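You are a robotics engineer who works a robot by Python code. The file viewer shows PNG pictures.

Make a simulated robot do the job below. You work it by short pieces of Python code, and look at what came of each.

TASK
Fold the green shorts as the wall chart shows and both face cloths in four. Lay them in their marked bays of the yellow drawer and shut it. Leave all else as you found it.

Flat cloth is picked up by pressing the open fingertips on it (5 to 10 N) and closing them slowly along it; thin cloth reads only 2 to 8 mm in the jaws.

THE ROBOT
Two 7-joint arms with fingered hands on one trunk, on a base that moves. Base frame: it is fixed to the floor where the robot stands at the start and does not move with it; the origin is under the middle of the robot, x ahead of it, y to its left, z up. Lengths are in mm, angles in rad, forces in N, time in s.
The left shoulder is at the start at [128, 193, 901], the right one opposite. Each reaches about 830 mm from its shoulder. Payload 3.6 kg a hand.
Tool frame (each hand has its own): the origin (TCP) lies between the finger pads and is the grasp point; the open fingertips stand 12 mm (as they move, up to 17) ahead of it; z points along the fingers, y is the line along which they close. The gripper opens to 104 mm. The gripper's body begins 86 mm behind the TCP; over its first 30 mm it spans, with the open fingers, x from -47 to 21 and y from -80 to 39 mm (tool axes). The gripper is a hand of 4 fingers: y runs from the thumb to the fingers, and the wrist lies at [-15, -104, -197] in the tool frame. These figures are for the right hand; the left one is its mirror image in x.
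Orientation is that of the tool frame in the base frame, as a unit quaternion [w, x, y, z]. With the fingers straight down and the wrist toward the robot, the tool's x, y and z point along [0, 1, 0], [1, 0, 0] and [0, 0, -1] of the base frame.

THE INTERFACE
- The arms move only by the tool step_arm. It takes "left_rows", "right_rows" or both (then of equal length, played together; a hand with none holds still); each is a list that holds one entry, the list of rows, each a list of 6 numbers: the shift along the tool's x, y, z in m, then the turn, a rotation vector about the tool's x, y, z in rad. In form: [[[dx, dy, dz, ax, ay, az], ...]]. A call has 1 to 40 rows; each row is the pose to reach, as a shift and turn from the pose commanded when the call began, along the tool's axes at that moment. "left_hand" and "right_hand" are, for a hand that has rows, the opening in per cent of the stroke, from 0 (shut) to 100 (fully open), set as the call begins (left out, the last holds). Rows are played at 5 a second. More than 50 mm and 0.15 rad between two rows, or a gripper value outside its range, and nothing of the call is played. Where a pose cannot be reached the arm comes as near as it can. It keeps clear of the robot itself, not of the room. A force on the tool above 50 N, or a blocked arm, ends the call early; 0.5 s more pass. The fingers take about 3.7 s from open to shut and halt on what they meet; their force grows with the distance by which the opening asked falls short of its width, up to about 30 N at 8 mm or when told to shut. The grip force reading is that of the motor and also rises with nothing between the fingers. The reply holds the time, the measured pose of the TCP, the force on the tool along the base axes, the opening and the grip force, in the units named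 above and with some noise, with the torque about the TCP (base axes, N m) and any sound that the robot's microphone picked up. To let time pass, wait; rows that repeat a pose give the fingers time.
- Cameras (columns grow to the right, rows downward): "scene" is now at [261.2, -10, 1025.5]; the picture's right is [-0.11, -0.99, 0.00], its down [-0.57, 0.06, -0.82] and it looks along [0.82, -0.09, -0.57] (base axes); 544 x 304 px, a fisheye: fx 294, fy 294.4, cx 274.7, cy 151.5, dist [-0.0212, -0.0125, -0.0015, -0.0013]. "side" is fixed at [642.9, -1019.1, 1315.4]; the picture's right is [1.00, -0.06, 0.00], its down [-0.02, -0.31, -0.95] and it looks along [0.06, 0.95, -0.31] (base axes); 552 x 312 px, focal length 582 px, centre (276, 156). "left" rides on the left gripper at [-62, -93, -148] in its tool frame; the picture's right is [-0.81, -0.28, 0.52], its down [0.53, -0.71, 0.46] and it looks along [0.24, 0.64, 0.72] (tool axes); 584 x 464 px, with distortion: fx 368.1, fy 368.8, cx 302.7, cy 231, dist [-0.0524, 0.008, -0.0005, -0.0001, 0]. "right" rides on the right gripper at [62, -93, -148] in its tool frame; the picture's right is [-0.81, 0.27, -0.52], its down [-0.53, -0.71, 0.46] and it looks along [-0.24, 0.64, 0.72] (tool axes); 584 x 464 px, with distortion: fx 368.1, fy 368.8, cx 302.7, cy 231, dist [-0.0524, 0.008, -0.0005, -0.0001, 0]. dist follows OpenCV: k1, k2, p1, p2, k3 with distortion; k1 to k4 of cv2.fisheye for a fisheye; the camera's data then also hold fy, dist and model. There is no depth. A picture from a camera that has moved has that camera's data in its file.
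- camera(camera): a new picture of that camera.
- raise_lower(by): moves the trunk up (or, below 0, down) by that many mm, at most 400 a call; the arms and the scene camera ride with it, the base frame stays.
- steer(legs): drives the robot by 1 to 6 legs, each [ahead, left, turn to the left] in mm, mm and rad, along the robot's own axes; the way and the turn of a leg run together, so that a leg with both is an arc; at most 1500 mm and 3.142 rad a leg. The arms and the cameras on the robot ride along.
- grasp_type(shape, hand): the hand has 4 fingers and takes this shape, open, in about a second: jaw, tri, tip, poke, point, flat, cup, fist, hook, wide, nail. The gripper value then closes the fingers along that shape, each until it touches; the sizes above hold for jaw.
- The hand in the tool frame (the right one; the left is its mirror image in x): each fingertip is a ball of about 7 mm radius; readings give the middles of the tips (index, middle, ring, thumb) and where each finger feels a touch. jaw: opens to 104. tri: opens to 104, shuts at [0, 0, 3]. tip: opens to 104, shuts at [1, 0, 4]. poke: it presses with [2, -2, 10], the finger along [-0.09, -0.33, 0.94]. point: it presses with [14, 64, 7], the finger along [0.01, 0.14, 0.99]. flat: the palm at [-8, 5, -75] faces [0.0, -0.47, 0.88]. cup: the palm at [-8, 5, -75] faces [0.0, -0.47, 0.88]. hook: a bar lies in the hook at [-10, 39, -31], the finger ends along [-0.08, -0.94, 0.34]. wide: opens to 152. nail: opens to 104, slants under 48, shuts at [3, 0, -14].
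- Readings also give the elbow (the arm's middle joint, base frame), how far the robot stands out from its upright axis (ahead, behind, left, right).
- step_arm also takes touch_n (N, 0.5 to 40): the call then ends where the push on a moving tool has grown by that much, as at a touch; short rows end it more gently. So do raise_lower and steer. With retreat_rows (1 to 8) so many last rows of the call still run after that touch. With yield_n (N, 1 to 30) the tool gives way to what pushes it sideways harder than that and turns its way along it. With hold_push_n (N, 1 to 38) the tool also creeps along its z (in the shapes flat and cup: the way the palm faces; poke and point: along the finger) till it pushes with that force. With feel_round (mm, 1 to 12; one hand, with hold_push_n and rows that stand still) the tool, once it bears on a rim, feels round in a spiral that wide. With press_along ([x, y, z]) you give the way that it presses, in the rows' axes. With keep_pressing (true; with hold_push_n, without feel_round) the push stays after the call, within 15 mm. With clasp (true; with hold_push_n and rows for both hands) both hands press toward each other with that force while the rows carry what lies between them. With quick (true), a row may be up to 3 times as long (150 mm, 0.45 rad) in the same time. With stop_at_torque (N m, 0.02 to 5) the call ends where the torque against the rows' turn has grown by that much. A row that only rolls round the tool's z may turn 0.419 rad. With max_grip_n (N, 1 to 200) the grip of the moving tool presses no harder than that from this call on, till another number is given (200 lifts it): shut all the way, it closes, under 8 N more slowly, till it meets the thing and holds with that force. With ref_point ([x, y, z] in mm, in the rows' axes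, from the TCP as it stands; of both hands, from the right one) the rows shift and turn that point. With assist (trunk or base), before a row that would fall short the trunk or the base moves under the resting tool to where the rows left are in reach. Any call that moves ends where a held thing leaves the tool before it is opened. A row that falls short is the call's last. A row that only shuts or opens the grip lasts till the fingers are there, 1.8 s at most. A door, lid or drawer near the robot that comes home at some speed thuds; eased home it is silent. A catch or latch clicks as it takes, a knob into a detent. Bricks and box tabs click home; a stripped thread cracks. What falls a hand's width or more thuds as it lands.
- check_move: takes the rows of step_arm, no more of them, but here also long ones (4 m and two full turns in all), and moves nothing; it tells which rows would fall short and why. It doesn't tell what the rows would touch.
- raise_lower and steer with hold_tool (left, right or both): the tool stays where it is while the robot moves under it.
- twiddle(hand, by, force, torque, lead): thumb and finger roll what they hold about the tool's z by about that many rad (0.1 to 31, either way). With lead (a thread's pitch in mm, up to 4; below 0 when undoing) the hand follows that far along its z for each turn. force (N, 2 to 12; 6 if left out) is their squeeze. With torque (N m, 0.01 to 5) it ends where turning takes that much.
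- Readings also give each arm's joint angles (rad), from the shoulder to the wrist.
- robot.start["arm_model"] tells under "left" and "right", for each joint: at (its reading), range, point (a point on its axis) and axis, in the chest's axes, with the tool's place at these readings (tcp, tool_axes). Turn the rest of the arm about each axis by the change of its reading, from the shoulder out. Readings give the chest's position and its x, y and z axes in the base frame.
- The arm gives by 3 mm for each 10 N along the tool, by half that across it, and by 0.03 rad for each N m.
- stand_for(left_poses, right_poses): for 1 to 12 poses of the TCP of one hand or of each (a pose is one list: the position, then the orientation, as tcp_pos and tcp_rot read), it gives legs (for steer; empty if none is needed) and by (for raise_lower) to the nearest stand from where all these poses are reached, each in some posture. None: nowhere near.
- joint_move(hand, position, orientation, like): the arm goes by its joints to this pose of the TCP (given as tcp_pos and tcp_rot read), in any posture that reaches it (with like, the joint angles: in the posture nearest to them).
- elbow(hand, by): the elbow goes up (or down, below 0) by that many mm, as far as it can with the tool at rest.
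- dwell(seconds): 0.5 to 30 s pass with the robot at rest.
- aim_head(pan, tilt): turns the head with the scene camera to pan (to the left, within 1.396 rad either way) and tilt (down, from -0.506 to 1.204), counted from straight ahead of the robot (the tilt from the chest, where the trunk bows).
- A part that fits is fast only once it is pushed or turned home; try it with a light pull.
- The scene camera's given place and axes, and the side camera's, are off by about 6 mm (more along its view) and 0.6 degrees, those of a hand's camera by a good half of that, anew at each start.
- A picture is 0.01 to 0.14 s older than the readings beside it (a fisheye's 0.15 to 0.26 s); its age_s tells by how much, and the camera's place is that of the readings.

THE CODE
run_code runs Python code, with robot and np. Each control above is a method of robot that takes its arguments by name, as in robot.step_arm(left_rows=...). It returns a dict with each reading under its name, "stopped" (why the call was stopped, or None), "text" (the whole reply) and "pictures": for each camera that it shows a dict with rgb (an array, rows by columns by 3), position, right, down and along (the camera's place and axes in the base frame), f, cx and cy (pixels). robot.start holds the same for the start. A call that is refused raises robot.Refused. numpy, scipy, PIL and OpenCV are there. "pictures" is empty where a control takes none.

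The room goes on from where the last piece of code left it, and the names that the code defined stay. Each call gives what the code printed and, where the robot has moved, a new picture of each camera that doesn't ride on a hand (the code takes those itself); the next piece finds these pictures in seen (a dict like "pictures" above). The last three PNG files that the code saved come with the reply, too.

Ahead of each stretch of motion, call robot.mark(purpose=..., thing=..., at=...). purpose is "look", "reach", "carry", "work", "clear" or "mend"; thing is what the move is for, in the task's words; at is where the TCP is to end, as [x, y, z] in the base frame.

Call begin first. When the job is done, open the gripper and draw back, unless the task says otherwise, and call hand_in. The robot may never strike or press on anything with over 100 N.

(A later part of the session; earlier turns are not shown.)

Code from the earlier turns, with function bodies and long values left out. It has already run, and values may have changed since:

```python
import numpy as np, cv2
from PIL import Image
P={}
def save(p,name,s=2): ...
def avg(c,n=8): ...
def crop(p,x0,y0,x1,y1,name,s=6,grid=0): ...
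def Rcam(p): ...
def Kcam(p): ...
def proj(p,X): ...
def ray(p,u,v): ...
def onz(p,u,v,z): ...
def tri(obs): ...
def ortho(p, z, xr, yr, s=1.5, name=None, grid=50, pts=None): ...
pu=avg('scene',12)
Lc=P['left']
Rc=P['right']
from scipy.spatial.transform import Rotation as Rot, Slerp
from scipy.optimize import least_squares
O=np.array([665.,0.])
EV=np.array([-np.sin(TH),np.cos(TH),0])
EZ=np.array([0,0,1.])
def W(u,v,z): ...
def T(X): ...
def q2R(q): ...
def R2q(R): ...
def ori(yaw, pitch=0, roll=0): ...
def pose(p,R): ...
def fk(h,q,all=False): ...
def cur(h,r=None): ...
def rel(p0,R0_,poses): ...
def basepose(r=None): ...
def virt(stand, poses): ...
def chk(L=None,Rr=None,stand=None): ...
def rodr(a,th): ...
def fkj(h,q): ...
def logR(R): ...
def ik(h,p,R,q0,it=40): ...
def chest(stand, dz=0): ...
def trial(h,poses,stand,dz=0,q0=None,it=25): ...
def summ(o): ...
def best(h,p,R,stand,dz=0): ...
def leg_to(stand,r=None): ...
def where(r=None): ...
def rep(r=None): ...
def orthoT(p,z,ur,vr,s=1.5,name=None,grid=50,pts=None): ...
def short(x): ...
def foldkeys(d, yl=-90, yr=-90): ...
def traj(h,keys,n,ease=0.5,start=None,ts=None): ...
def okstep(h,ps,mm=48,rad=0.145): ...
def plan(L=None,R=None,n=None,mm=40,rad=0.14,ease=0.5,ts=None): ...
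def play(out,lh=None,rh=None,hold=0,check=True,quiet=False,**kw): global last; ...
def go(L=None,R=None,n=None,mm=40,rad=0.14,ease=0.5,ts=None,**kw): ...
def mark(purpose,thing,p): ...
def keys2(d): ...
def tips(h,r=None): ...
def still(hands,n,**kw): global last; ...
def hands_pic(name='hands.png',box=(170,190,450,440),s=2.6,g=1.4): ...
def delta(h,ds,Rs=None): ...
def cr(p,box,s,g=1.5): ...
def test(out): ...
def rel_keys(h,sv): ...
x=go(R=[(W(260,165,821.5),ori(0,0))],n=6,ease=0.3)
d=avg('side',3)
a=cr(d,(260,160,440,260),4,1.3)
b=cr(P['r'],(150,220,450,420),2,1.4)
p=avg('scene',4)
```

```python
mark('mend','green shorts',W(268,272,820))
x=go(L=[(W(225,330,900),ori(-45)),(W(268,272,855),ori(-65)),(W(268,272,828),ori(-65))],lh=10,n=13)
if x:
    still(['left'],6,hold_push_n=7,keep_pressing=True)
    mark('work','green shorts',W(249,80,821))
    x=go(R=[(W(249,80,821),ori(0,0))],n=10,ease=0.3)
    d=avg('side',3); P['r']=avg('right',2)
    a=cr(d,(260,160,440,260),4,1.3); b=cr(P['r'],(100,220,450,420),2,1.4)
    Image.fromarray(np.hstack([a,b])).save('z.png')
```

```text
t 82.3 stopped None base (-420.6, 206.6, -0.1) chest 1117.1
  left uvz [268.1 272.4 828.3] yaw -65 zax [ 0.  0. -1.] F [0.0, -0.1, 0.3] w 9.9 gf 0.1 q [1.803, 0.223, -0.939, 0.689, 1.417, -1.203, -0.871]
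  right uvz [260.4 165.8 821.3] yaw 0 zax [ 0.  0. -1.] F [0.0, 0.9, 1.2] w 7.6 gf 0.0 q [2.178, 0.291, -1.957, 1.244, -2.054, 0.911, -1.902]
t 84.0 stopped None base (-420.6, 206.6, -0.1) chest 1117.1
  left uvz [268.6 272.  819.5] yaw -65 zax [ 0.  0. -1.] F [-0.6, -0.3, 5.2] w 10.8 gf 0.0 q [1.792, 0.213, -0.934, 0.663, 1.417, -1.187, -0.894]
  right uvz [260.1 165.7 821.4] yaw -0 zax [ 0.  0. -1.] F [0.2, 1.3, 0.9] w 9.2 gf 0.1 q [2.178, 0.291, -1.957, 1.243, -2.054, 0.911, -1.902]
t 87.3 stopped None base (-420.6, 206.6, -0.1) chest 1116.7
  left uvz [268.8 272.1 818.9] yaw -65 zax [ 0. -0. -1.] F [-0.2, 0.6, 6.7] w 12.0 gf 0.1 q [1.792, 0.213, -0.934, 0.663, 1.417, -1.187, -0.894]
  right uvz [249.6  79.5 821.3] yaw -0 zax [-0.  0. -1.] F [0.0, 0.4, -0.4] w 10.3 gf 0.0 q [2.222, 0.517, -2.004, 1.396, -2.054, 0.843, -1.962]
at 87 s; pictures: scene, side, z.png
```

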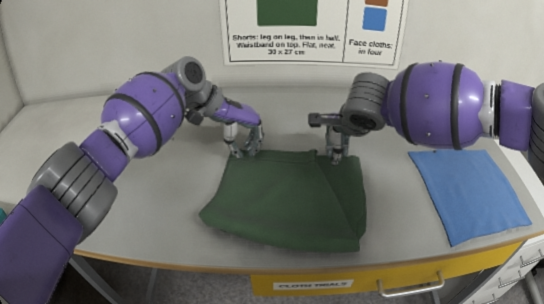

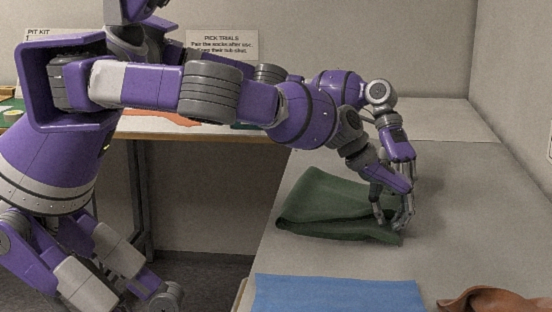

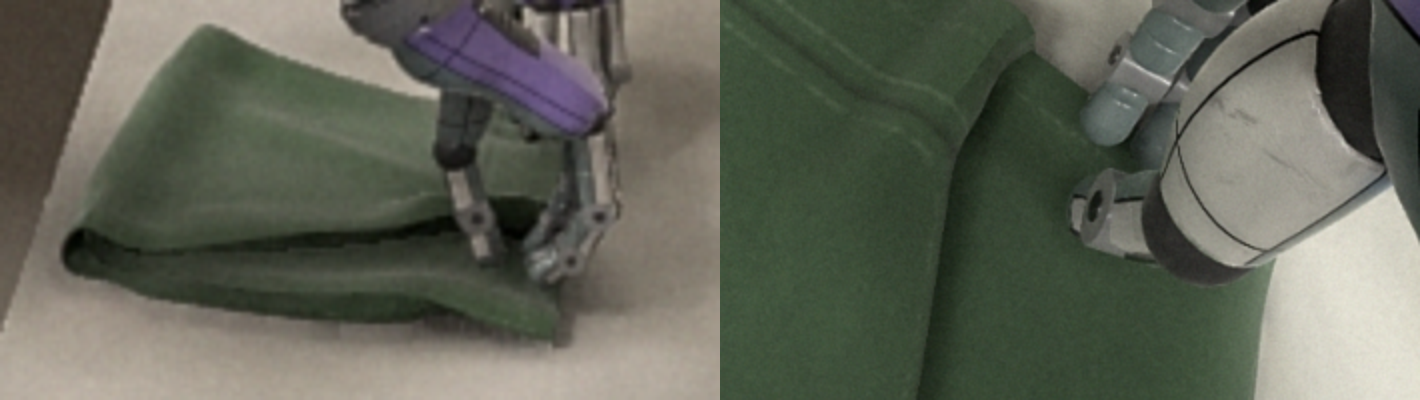

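```python
s3=(-460,-250,0)
pre=virt(s3,[(W(120,-150,930),ori(0,3)),(W(120,-350,930),ori(0,3))])
pl,Rl=cur('left'); pr,Rr=cur('right')
mark('clear','green shorts',pre[0][0])
x=go(L=[(pl+45*EZ,Rl),pre[0]],R=[(pr+45*EZ,Rr),pre[1]],lh=55,rh=55)
if x:
    p=avg('scene',4); P['s8']=p; d=avg('side',4)
    Image.fromarray(cr(d,(260,150,440,260),7,1.3)).save('z.png')
    mark('reach','blue face cloth',W(120,-150,930))
    last=robot.steer(legs=[leg_to(s3)]); rep()
    p=avg('scene',4); P['s9']=p; P['l']=avg('left',3); P['r']=avg('right',3)
    Image.fromarray(np.hstack([orthoT(q,802,(-30,340),(-440,-70),1.45) for q in (p,P['l'],P['r'])])).save('o1.png')
    save(p,'scene.png',2.5)
```

```text
t 90.2 stopped None base (-420.6, 206.6, -0.1) chest 1116.9
  left uvz [159.8 306.2 927.2] yaw 0 zax [ 0.06 -0.   -1.  ] F [-0.2, 0.1, 0.1] w 57.0 gf 0.1 q [1.717, 0.6, -1.002, 1.916, 0.696, -1.642, 1.014]
  right uvz [159.9 105.4 929.5] yaw -0 zax [ 0.05 -0.   -1.  ] F [0.2, 0.0, -0.4] w 55.2 gf 0.1 q [2.475, 0.667, -1.953, 1.915, -2.086, 1.134, -1.721]
t 94.8 stopped None base (-459.5, -253.9, -0.1) chest 1116.9
  left uvz [ 121.9 -154.   927.2] yaw 0 zax [ 0.05  0.   -1.  ] F [0.2, 0.1, -0.1] w 57.0 gf 0.0 q [1.719, 0.597, -1.004, 1.915, 0.698, -1.644, 1.011]
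  right uvz [ 122.1 -354.   929. ] yaw -0 zax [ 0.05 -0.   -1.  ] F [-0.1, 0.1, -0.2] w 55.2 gf 0.1 q [2.475, 0.667, -1.951, 1.915, -2.084, 1.133, -1.723]
at 95 s; pictures: scene, side, z.png, o1.png, scene.png
```

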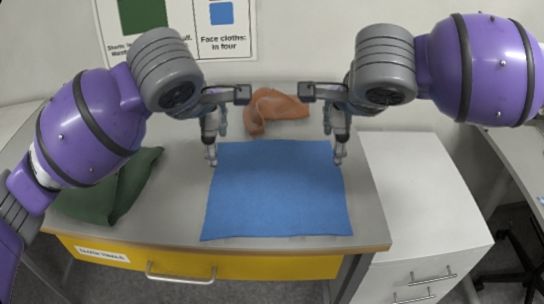

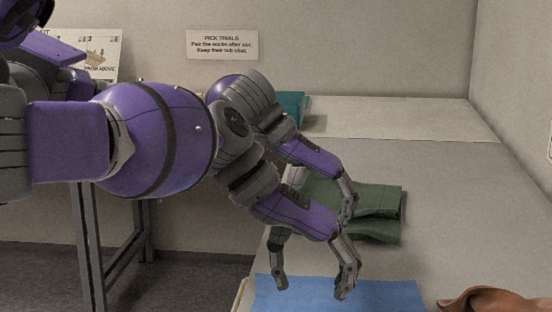

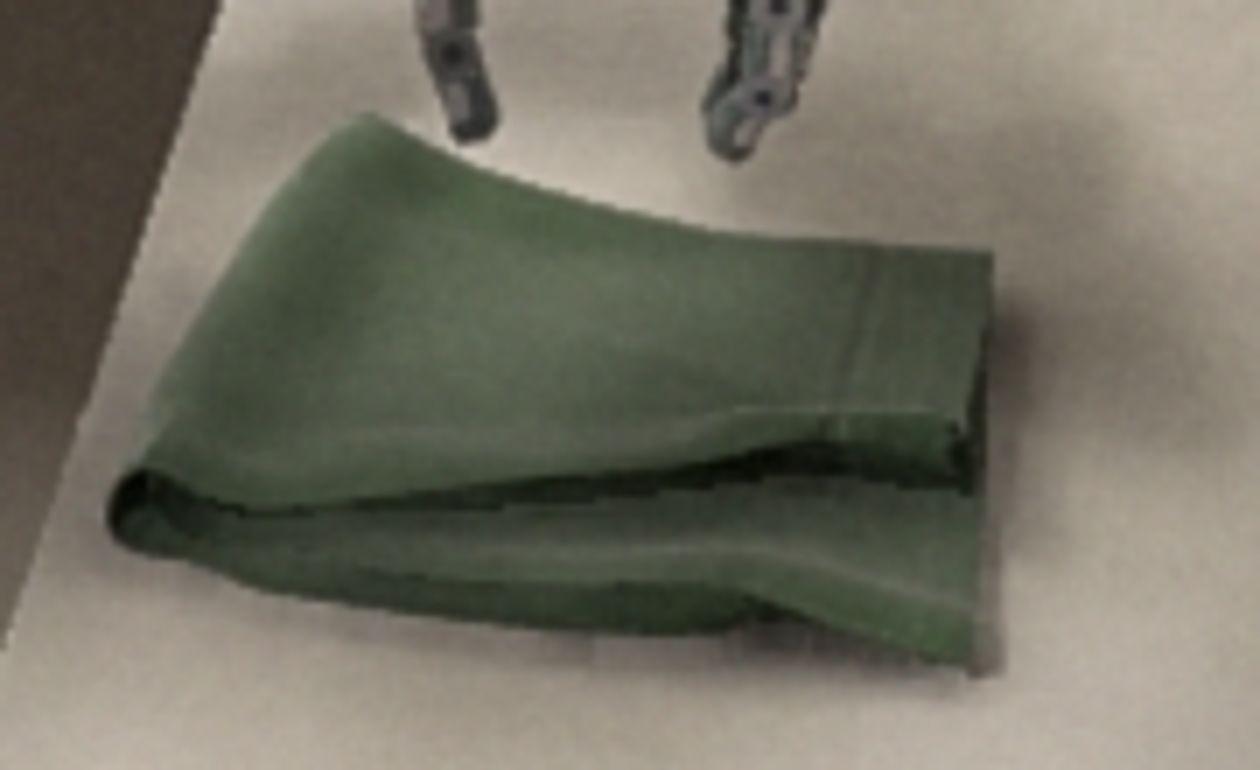

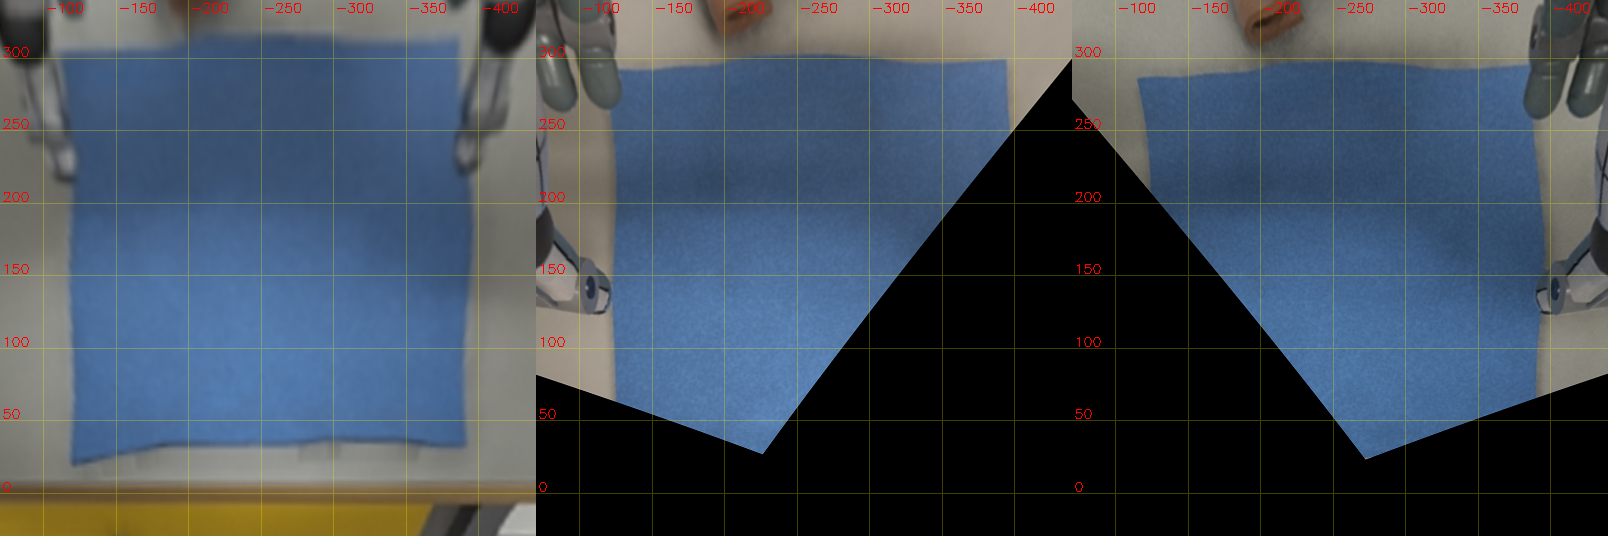

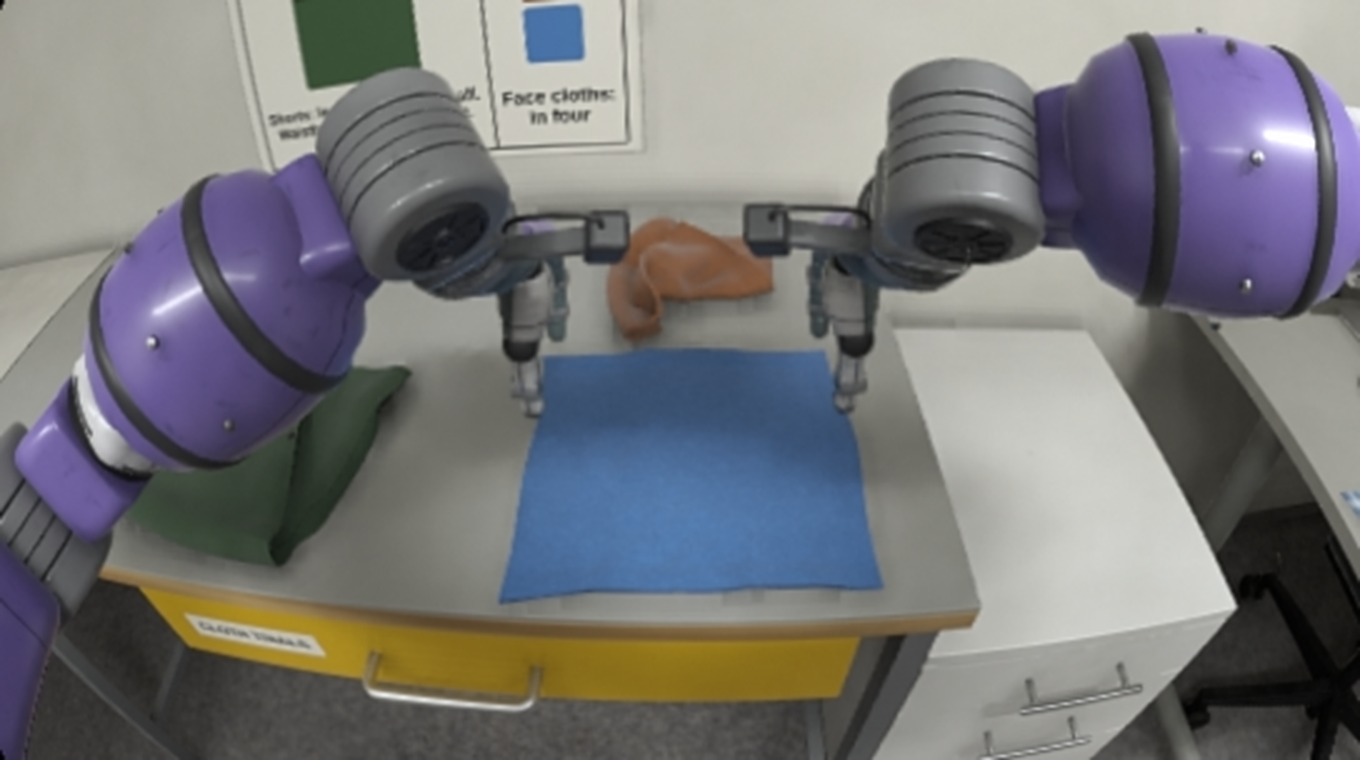

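```python
P['l9']=P['l'];P['r9']=P['r']
def px(p,u,v,z=802): return tuple(proj(p,W(u,v,z))[0]+0.5)
cam={'S':(P['scene'],'scene',3),'pu':(pu,'scene',3),'s2':(P['s2'],'scene',3),'s3':(P['s3'],'scene',3),'s9':(P['s9'],'scene',2.5),'D':(P['side'],'side',3),
     'Lc':(Lc,'left',2),'Rc':(Rc,'right',2),'r3':(P['r3'],'right',2),'l4':(P['l4'],'left',2),'r4':(P['r4'],'right',2),'l9':(P['l9'],'left',1),'r9':(P['r9'],'right',1)}
F=[(806,4,dict(S=(299,321),pu=(401,668),s2=(558,471),s3=(1035,770),D=(901,556),Lc=(646,345),l4=(592,172))),
(806,4,dict(S=(226,324),pu=(330,652),s2=(497,459),s3=(907,768),l4=(623,225),D=(910,523))),
(808,4,dict(S=(44,335),pu=(136,600),s2=(299,415),s3=(413,712),r3=(82,650),l4=(863,680))),
(808,4,dict(S=(678,313),s2=(876,529),s3=(1455,740),Lc=(1084,116),Rc=(366,201),l4=(517,37),D=(865,703))),
(803,2,dict(S=(953,360),pu=(1054,781),s2=(1071,603),s9=(500,602),D=(766,821),Rc=(540,431))),
(803,2,dict(S=(927,190),pu=(1029,594),s2=(1080,406),D=(1247,841),Rc=(701,225),r9=px(P['r9'],287,-116),l4=(334,140))),
(803,2,dict(S=(1385,373),pu=(1472,751),s2=(1400,639),s9=(882,586),Rc=(893,715))),
(803,2,dict(s2=(1337,444),s9=(825,351),l9=px(P['l9'],299,-394))),
(800,1,dict(S=(1479,408),pu=(1561,768),s2=(1472,672),s9=(980,609),Rc=(961,815))),
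(800,1,dict(pu=(71,619),s2=(236,438),s3=(300,772),D=(888,410))),
(800,1,dict(pu=(400,471),s2=(513,228),s3=(562,228),D=(1503,429),Lc=(311,196))),
(820,6,dict(r4=(410,695),s3=(735,254),Lc=(412,134))),
(675,30,dict(S=(389,528),Lc=(822,457),s2=(622,637)))]
names=['scene','side','left','right']; sig={'scene':(5,.01),'side':(5,.01),'left':(2.5,.005),'right':(2.5,.005)}
def fix(p,x):
    q=dict(p); Rm=Rcam(p); Rn=Rot.from_rotvec(x[3:]).as_matrix()@Rm
    q['position']=np.asarray(p['position'])+Rm.T@x[:3]; q['right'],q['down'],q['along']=Rn; return q
X0=[tri([(cam[k][0],a/cam[k][2],b/cam[k][2]) for k,(a,b) in o.items()])[0] for _,_,o in F]
def res(x):
    r=[]
    for i,n in enumerate(names): r+=list(x[6*i:6*i+3]/sig[n][0])+list(x[6*i+3:6*i+6]/sig[n][1])
    cs={k:fix(c[0],x[6*names.index(c[1]):][:6]) for k,c in cam.items()}
    for j,(z,sz,o) in enumerate(F):
        X=x[24+3*j:27+3*j]; r.append((X[2]-z)/sz)
        for k,(a,b) in o.items(): r+=list((proj(cs[k],X)[0]-(np.array([a,b])/cam[k][2]-0.5))/0.8)
    return np.array(r)
x0=np.r_[np.zeros(24),np.ravel(X0)]
sol=least_squares(res,x0,loss='soft_l1',x_scale=np.r_[np.tile([1,1,1,.002,.002,.002],4),np.ones(3*len(F))])
print(np.sqrt(np.mean(res(x0)**2)),np.sqrt(np.mean(sol.fun**2)))
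CAL={n:sol.x[6*i:6*i+6] for i,n in enumerate(names)}
for n in names: print(n,CAL[n][:3],np.degrees(CAL[n][3:]))
print(T(sol.x[24:].reshape(-1,3)))
avg0=avg
def shot(c,n=3): 
    p=fix(avg0(c,n),CAL[c]); P[c[0] if c!='side' else 'd']=p; return p
Image.fromarray(np.hstack([orthoT(shot(c),803,(-30,340),(-440,-70),1.45) for c in ('scene','left','right')])).save('o1.png')
```

```text
2.833550190491409 0.6107592028041403
scene [ 3.64  0.91 -4.77] [ 0.58  0.33 -0.26]
side [-0.21  1.1   0.45] [ 0.2   0.25 -0.09]
left [-1.1   1.12  0.43] [0.29 0.17 0.  ]
right [-0.02 -1.   -2.24] [ 0.01 -0.    0.02]
[[  52.7  315.7  803.7]
 [  52.4  385.8  804.3]
 [  53.5  666.7  808.4]
 [  51.8   34.   805.8]
 [  10.7 -121.3  802.9]
 [ 284.7 -115.6  805.3]
 [  21.9 -391.1  805.1]
 [ 295.2 -387.8  804. ]
 [   0.1 -461.5  799.8]
 [   2.8  734.8  799.8]
 [ 619.   744.1  799.7]
 [ 534.6  543.4  816. ]
 [   0.6  249.5  669.3]]
at 95 s; pictures: o1.png
```

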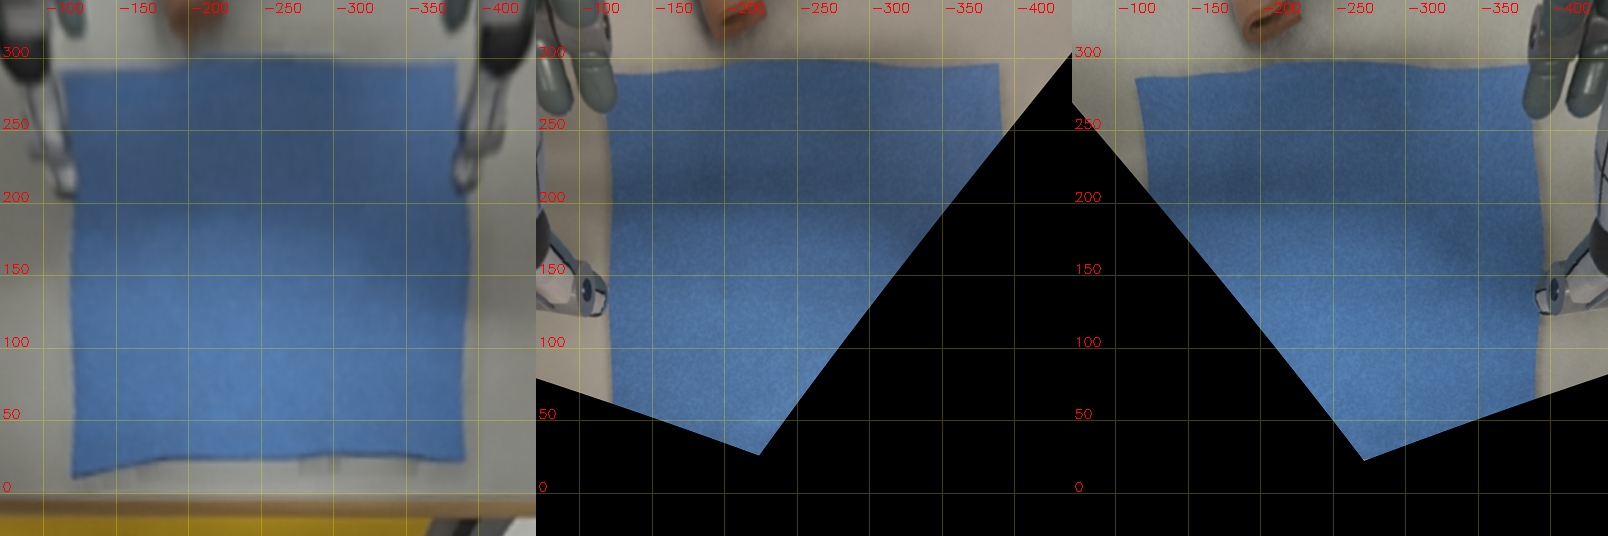

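```python
mark('reach','blue face cloth',W(154,-163,814))
x=go(L=[(W(154,-163,850),ori(1.5,0)),(W(154,-163,821),ori(1.5,0))],R=[(W(159,-351,850),ori(1.5,-0.2)),(W(159,-351,821),ori(1.5,-0.2))],n=7)
if x:
    still(['left','right'],7,hold_push_n=7)
    print(last['left_ft_torque'],last['right_ft_torque']); print(tips('left'),tips('right'))
    if min(last['left_ft_force'][2],last['right_ft_force'][2])>4.5:
        mark('work','blue face cloth',W(154,-163,814))
        still(['left','right'],11,hold_push_n=7,left_hand=0,right_hand=0,max_grip_n=14)
        print(tips('left'),tips('right'))
    hands_pic(box=(0,100,584,464),s=1.3,g=1.1)
```

```text
t 96.7 stopped None base (-459.6, -254.1, -0.1) chest 1116.8
  left uvz [ 154.  -163.2  821. ] yaw 2 zax [ 0.01  0.   -1.  ] F [-0.3, -0.3, -0.1] w 57.0 gf 0.1 q [1.592, 0.518, -1.1, 1.672, 0.564, -1.428, 1.002]
  right uvz [ 158.8 -351.6  821.3] yaw 2 zax [-0.  0. -1.] F [0.0, -0.4, 0.1] w 55.2 gf 0.0 q [2.239, 0.564, -1.997, 1.651, -2.187, 0.949, -1.775]
t 98.6 stopped None base (-459.6, -254.1, -0.1) chest 1116.8
  left uvz [ 154.1 -163.9  814.1] yaw 2 zax [ 0.01  0.   -1.  ] F [-0.6, 0.8, 7.9] w 57.4 gf 0.1 q [1.578, 0.515, -1.101, 1.66, 0.552, -1.41, 1.002]
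  right uvz [ 158.6 -351.4  813.2] yaw 2 zax [ 0.  0. -1.] F [-0.2, -1.1, 7.2] w 56.4 gf 0.2 q [2.218, 0.56, -2.0, 1.646, -2.218, 0.939, -1.758]
[0.05, -0.03, 0.05] [-0.03, -0.11, 0.04]
[[ 189.8 -168.8  810.4]
 [ 188.8 -152.   810.7]
 [ 190.  -135.7  813.5]
 [ 117.  -165.4  810.5]] [[ 192.3 -344.3  808.8]
 [ 195.3 -361.8  809.5]
 [ 195.4 -378.4  813.2]
 [ 121.3 -352.9  810.2]]
t 103.6 stopped None base (-459.6, -254.1, -0.1) chest 1116.8
  left uvz [ 154.  -164.   815.2] yaw 1 zax [ 0.01  0.   -1.  ] F [0.0, -1.6, 7.1] w 0.0 gf 14.5 q [1.58, 0.515, -1.098, 1.662, 0.555, -1.412, 1.0]
  right uvz [ 158.4 -349.7  814.1] yaw 2 zax [-0.    0.01 -1.  ] F [-0.6, 1.4, 7.0] w 0.0 gf 13.9 q [2.22, 0.559, -1.997, 1.642, -2.206, 0.939, -1.765]
[[ 159.4 -170.7  809.9]
 [ 158.6 -152.7  811.3]
 [ 153.3 -136.2  814.2]
 [ 140.2 -164.5  811.2]] [[ 164.  -344.2  808.5]
 [ 163.4 -361.1  810.6]
 [ 159.  -378.2  814.1]
 [ 146.6 -350.6  811.1]]
at 104 s; pictures: scene, side, hands.png
```

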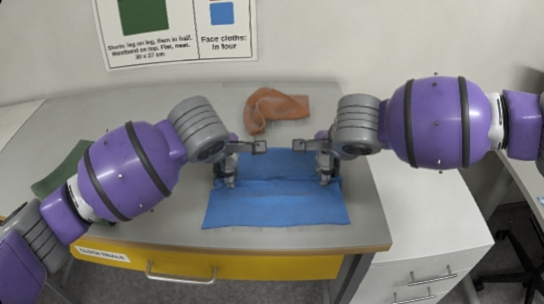

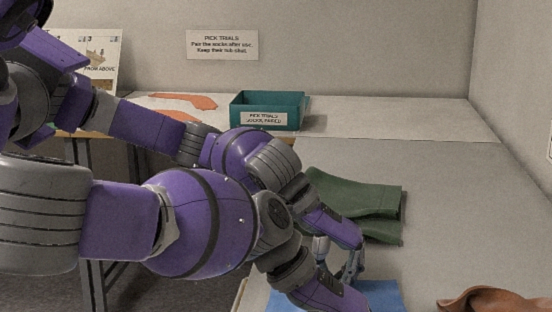

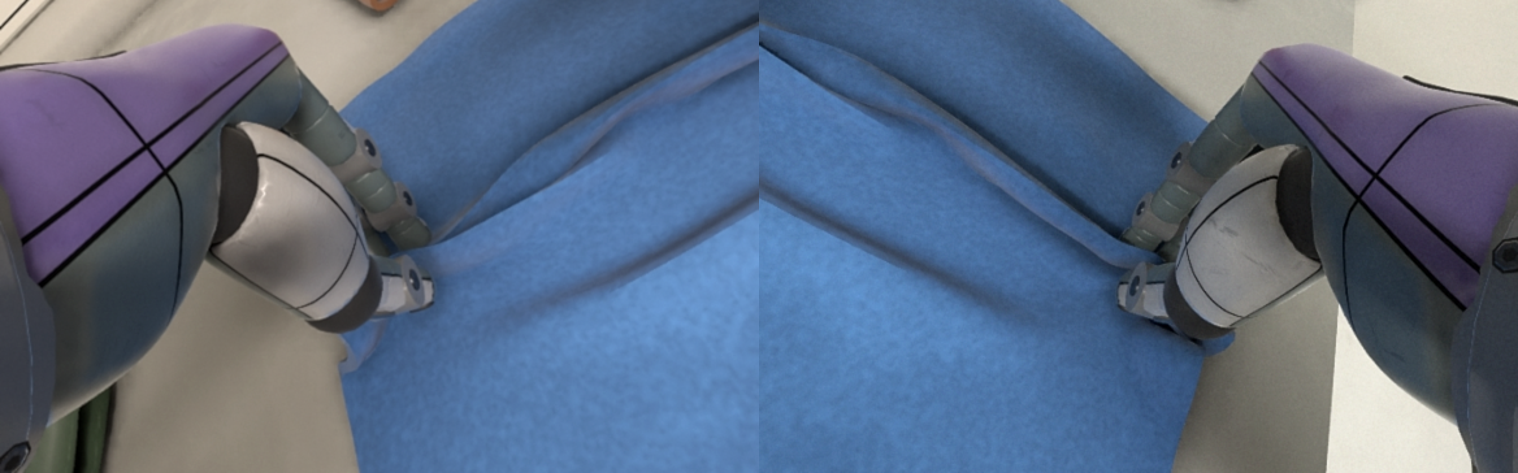

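```python
mark('work','blue face cloth',W(205,-164,945))
x=go(L=[(W(158,-164,860),ori(1,2)),(W(205,-164,945),ori(0,10))],R=[(W(161,-350,860),ori(1,2)),(W(205,-350,945),ori(0,10))],n=9)
hands_pic(box=(0,100,584,464),s=1.3,g=1.1)
p=shot('scene'); Image.fromarray(cr(p,(180,80,380,240),6,1.2)).save('z.png')
```

```text
t 106.2 stopped None base (-459.6, -254.1, -0.1) chest 1117.7
  left uvz [ 205.2 -163.8  940.3] yaw -0 zax [ 0.17 -0.   -0.99] F [-0.5, -0.6, -0.2] w 0.0 gf 14.1 q [1.773, 0.48, -1.014, 1.614, 0.595, -1.447, 0.892]
  right uvz [ 204.5 -350.6  941.3] yaw -0 zax [ 0.17 -0.01 -0.98] F [0.5, 0.6, -0.7] w 0.0 gf 13.8 q [2.391, 0.565, -1.901, 1.632, -2.173, 1.033, -1.822]
at 107 s; pictures: scene, side, hands.png, z.png
```

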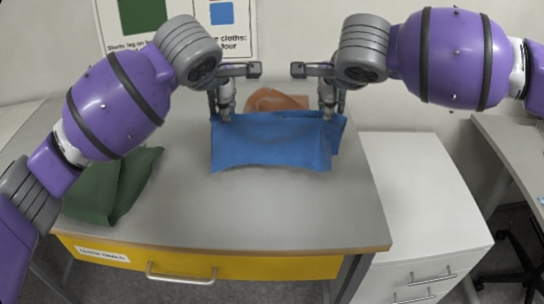

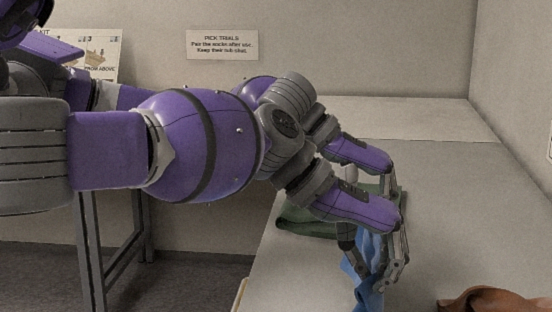

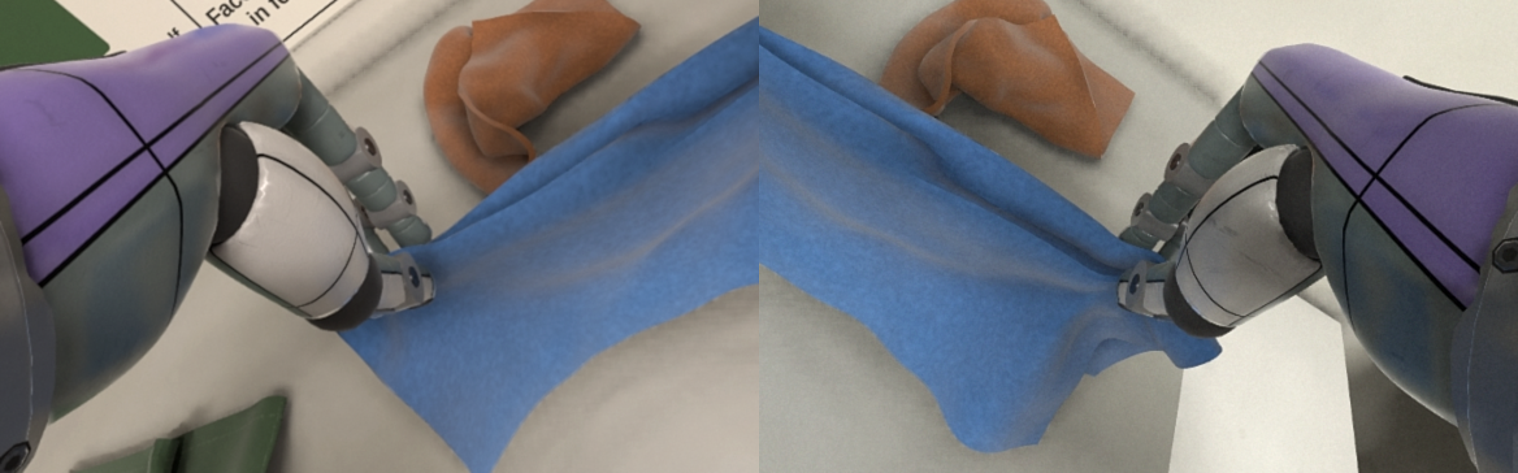

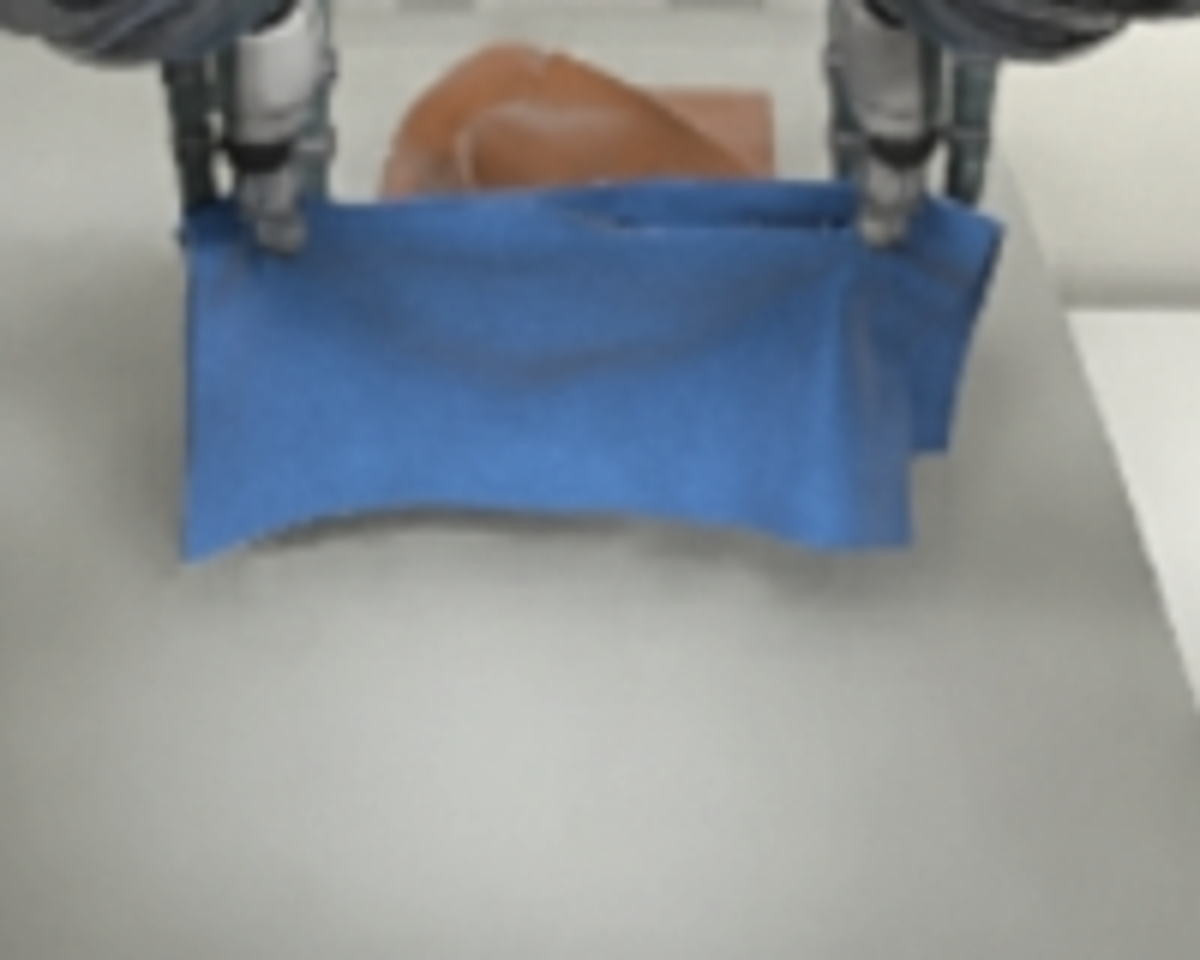

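```python
mark('work','blue face cloth',W(55,-164,819))
ks=[(192,920,10),(152,903,11),(108,868,12),(68,828,12),(55,819,12)]
x=go(L=[(W(u,-163,z),ori(0,p)) for u,z,p in ks],R=[(W(u,-351,z),ori(0,p)) for u,z,p in ks],n=15,ease=0.4)
hands_pic(box=(0,100,584,464),s=1.3,g=1.1)
```

```text
t 110.9 stopped None base (-459.6, -254.1, -0.1) chest 1118.9
  left uvz [  55.  -163.   819.4] yaw -0 zax [ 0.21 -0.   -0.98] F [0.4, -2.5, 2.8] w 0.0 gf 14.2 q [1.381, 0.702, -1.155, 2.196, 0.229, -1.525, 1.237]
  right uvz [  54.6 -351.3  819.2] yaw -0 zax [ 0.21  0.   -0.98] F [1.2, 2.0, 1.5] w 0.0 gf 14.0 q [2.168, 0.716, -2.049, 2.204, -2.73, 1.297, -1.3]
at 111 s; pictures: scene, side, hands.png
```

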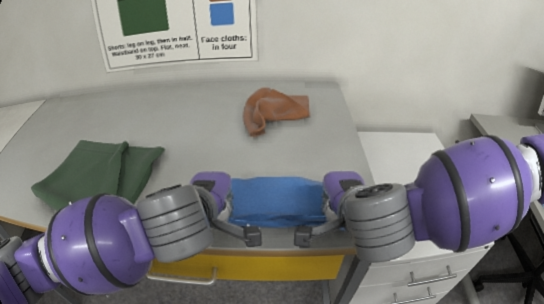

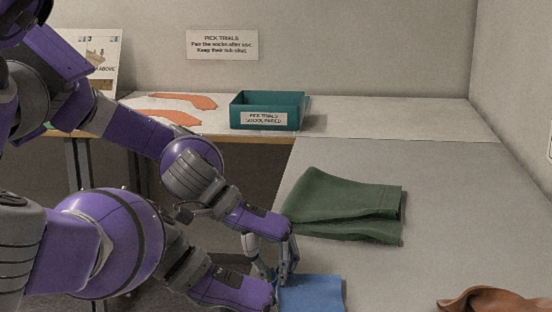

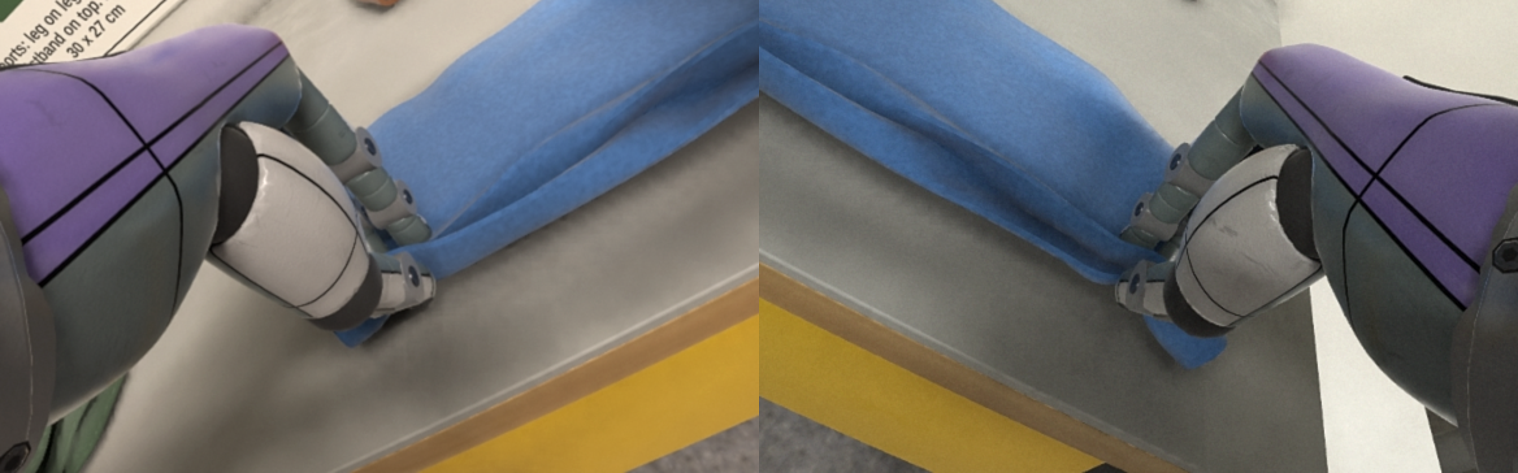

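```python
mark('clear','blue face cloth',W(95,-90,915))
def rel_keys(h,end,Rend,n1=5):
    p,R=cur(h); t=T(p); out=[]
    for i in range(n1): out.append((W(t[0]-2.3*(i+1),t[1],t[2]+1.2*(i+1)),ori(0,12-1.2*(i+1))))
    for i in range(2): out.append((W(t[0]-2.3*n1-8*(i+1),t[1],t[2]+1.2*n1+4*(i+1)),ori(0,5-i)))
    tail=traj(h,[(W(t[0]-26,t[1]+(end[1]-t[1])*0.1,t[2]+50),ori(0,3)),(W(*end),Rend)],9,start=out[-1])
    return out+tail
x=play({'left':rel_keys('left',(95,-70,915),ori(-25,3)),'right':rel_keys('right',(110,-470,920),ori(0,3))},lh=32,rh=32)
p=shot('scene'); 
a=orthoT(p,806,(-30,240),(-430,-90),3)
Image.fromarray(np.vstack([a,cr(p,(195,160,365,250),6,1.2)])).save('o1.png')
hands_pic(box=(0,0,584,464),s=1.3,g=1.1)
```

```text
t 114.7 stopped None base (-459.6, -254.1, -0.1) chest 1116.7
  left uvz [ 94.6 -70.  914.3] yaw -25 zax [ 0.05 -0.02 -1.  ] F [-0.2, 0.0, -0.2] w 33.3 gf 0.1 q [1.583, 0.96, -0.869, 1.977, 1.075, -1.265, 0.438]
  right uvz [ 109.9 -469.8  919.3] yaw -0 zax [ 0.06 -0.   -1.  ] F [-0.1, 0.0, -0.3] w 35.4 gf 0.1 q [2.471, 1.012, -1.976, 1.991, -2.103, 1.035, -1.972]
at 115 s; pictures: scene, side, o1.png, hands.png
```

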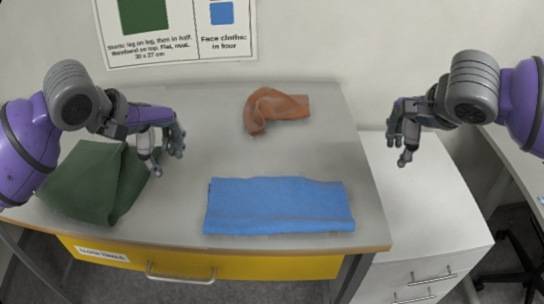

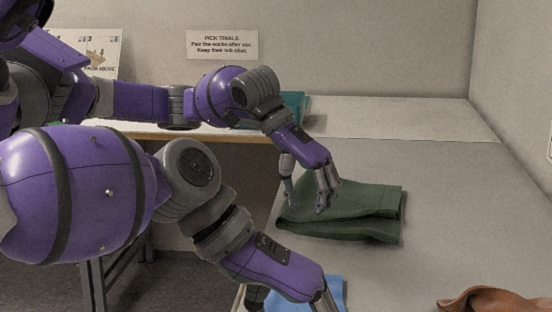

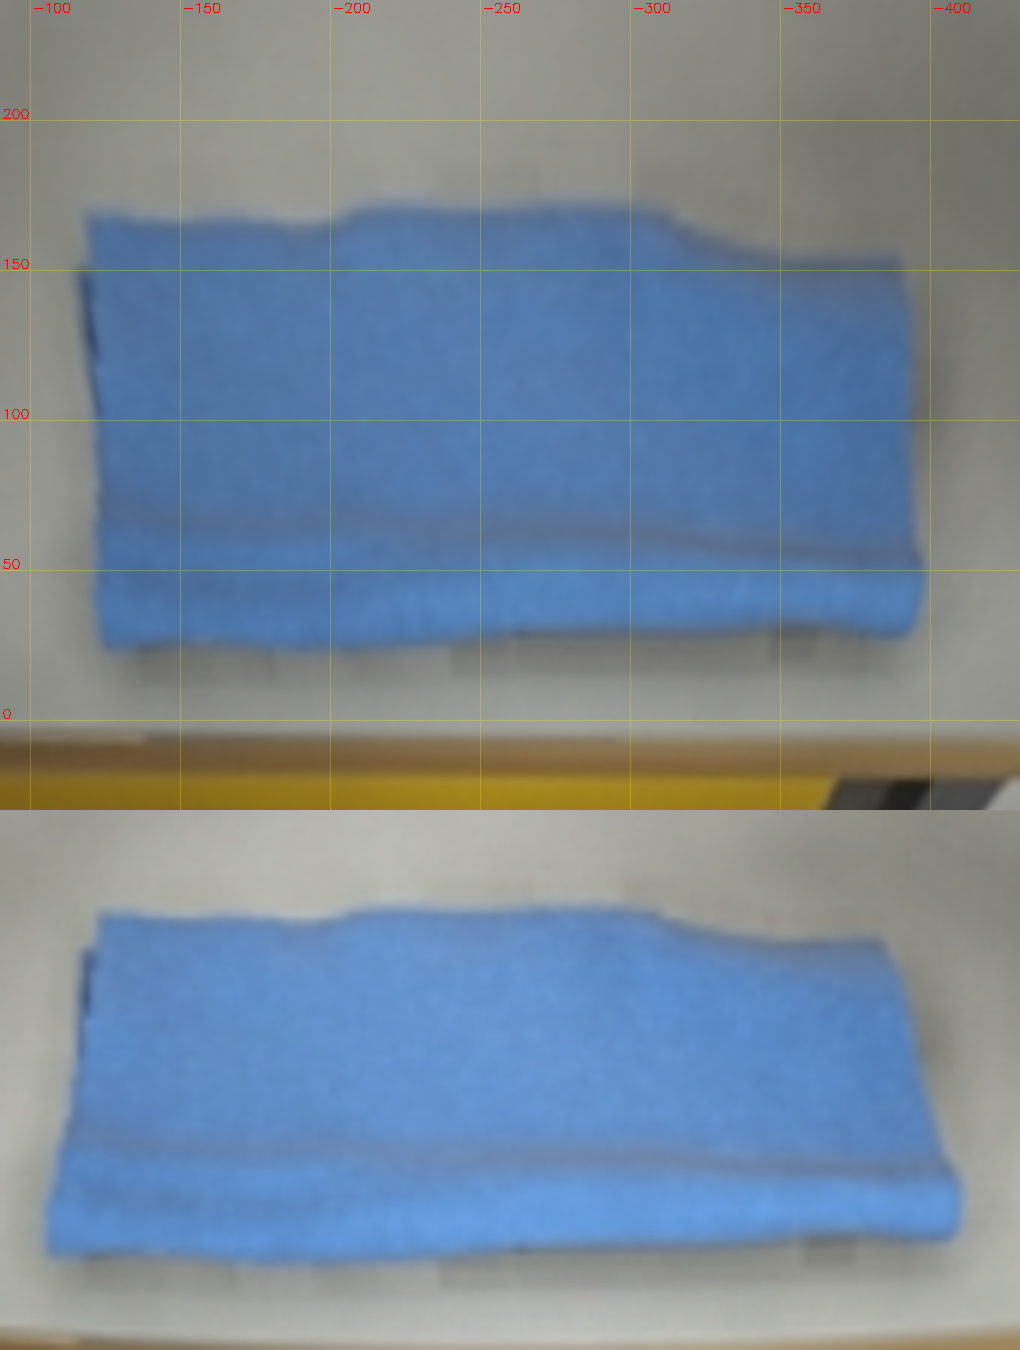

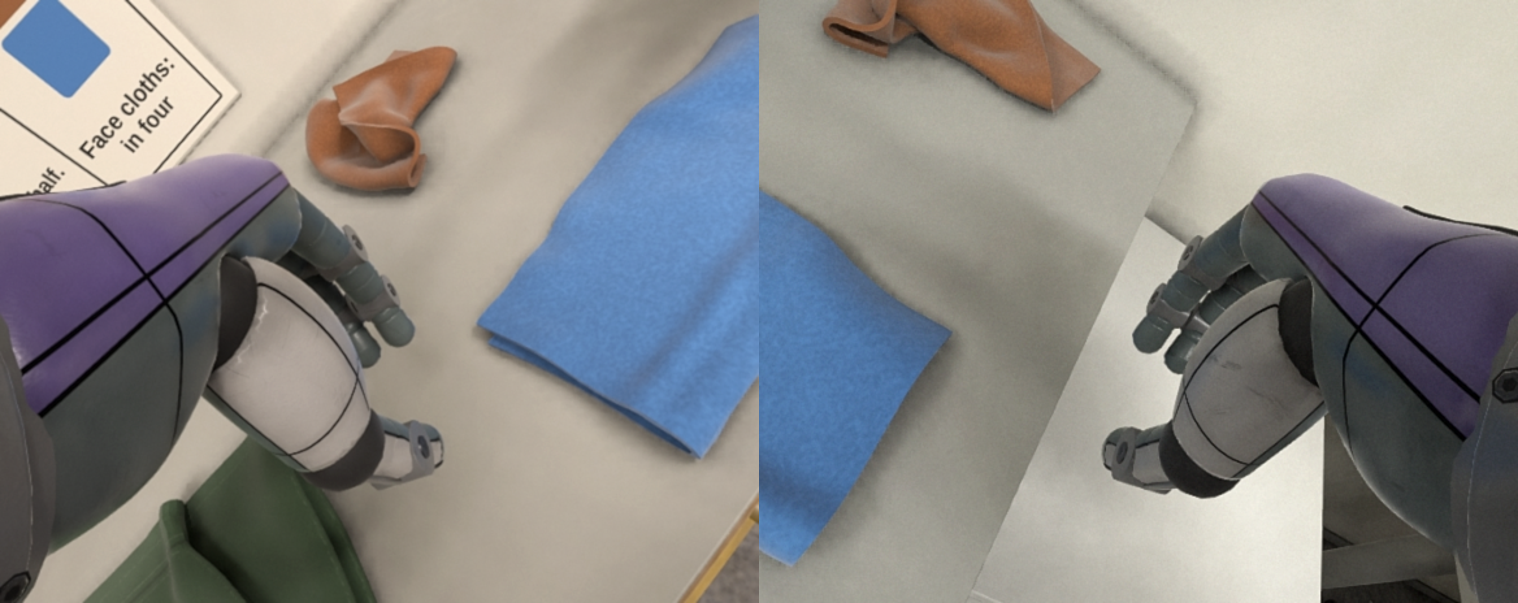

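```python
mark('reach','blue face cloth',W(86,-257,815))
x=go(L=[(W(88,-230,875),ori(-82,0)),(W(86,-257,845),ori(-90,0)),(W(86,-257,824),ori(-90,0))],lh=55)
if x:
    still(['left'],7,hold_push_n=7)
    print(last['left_ft_torque']); print(tips('left'))
    if last['left_ft_force'][2]>4.5:
        mark('work','blue face cloth',W(86,-257,815))
        still(['left'],11,hold_push_n=7,left_hand=0,max_grip_n=14)
        print(tips('left'))
    hands_pic(box=(0,0,584,464),s=1.3,g=1.1)
```

```text
t 117.6 stopped None base (-459.6, -254.1, -0.1) chest 1116.8
  left uvz [  85.2 -257.7  824.2] yaw -90 zax [ 0. -0. -1.] F [-0.3, -0.1, 0.1] w 56.2 gf 0.1 q [1.635, 0.403, -1.045, 1.405, 1.501, -1.295, -0.764]
  right uvz [ 109.8 -469.6  919.3] yaw -0 zax [ 0.06 -0.   -1.  ] F [0.0, 0.0, -0.6] w 35.4 gf 0.1 q [2.471, 1.011, -1.976, 1.993, -2.105, 1.037, -1.97]
t 119.3 stopped None base (-459.6, -254.1, -0.1) chest 1116.8
  left uvz [  85.9 -257.6  816.6] yaw -90 zax [ 0.   -0.01 -1.  ] F [-0.2, 0.7, 7.1] w 57.0 gf 0.0 q [1.621, 0.401, -1.045, 1.396, 1.494, -1.281, -0.778]
  right uvz [ 109.5 -469.6  919.4] yaw -0 zax [ 0.06 -0.   -1.  ] F [-0.1, 0.2, -0.4] w 35.4 gf 0.1 q [2.471, 1.012, -1.976, 1.993, -2.105, 1.037, -1.97]
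[0.0, -0.04, 0.01]
[[  80.  -292.5  812.5]
 [  96.5 -293.   812.3]
 [ 112.8 -293.5  817. ]
 [  85.8 -220.9  813.4]]
t 124.5 stopped None base (-459.6, -254.1, -0.1) chest 1116.8
  left uvz [  86.7 -257.4  817.1] yaw -90 zax [ 0. -0. -1.] F [0.7, -0.3, 6.9] w 0.0 gf 13.9 q [1.623, 0.401, -1.045, 1.395, 1.491, -1.283, -0.778]
  right uvz [ 109.5 -469.7  919.5] yaw -0 zax [ 0.06 -0.   -1.  ] F [-0.2, 0.1, -0.6] w 35.4 gf 0.0 q [2.471, 1.012, -1.976, 1.993, -2.105, 1.037, -1.97]
[[  77.4 -259.3  813.1]
 [  97.3 -261.7  813.6]
 [ 114.8 -257.4  817.6]
 [  87.1 -240.6  813.4]]
at 125 s; pictures: scene, side, hands.png
```

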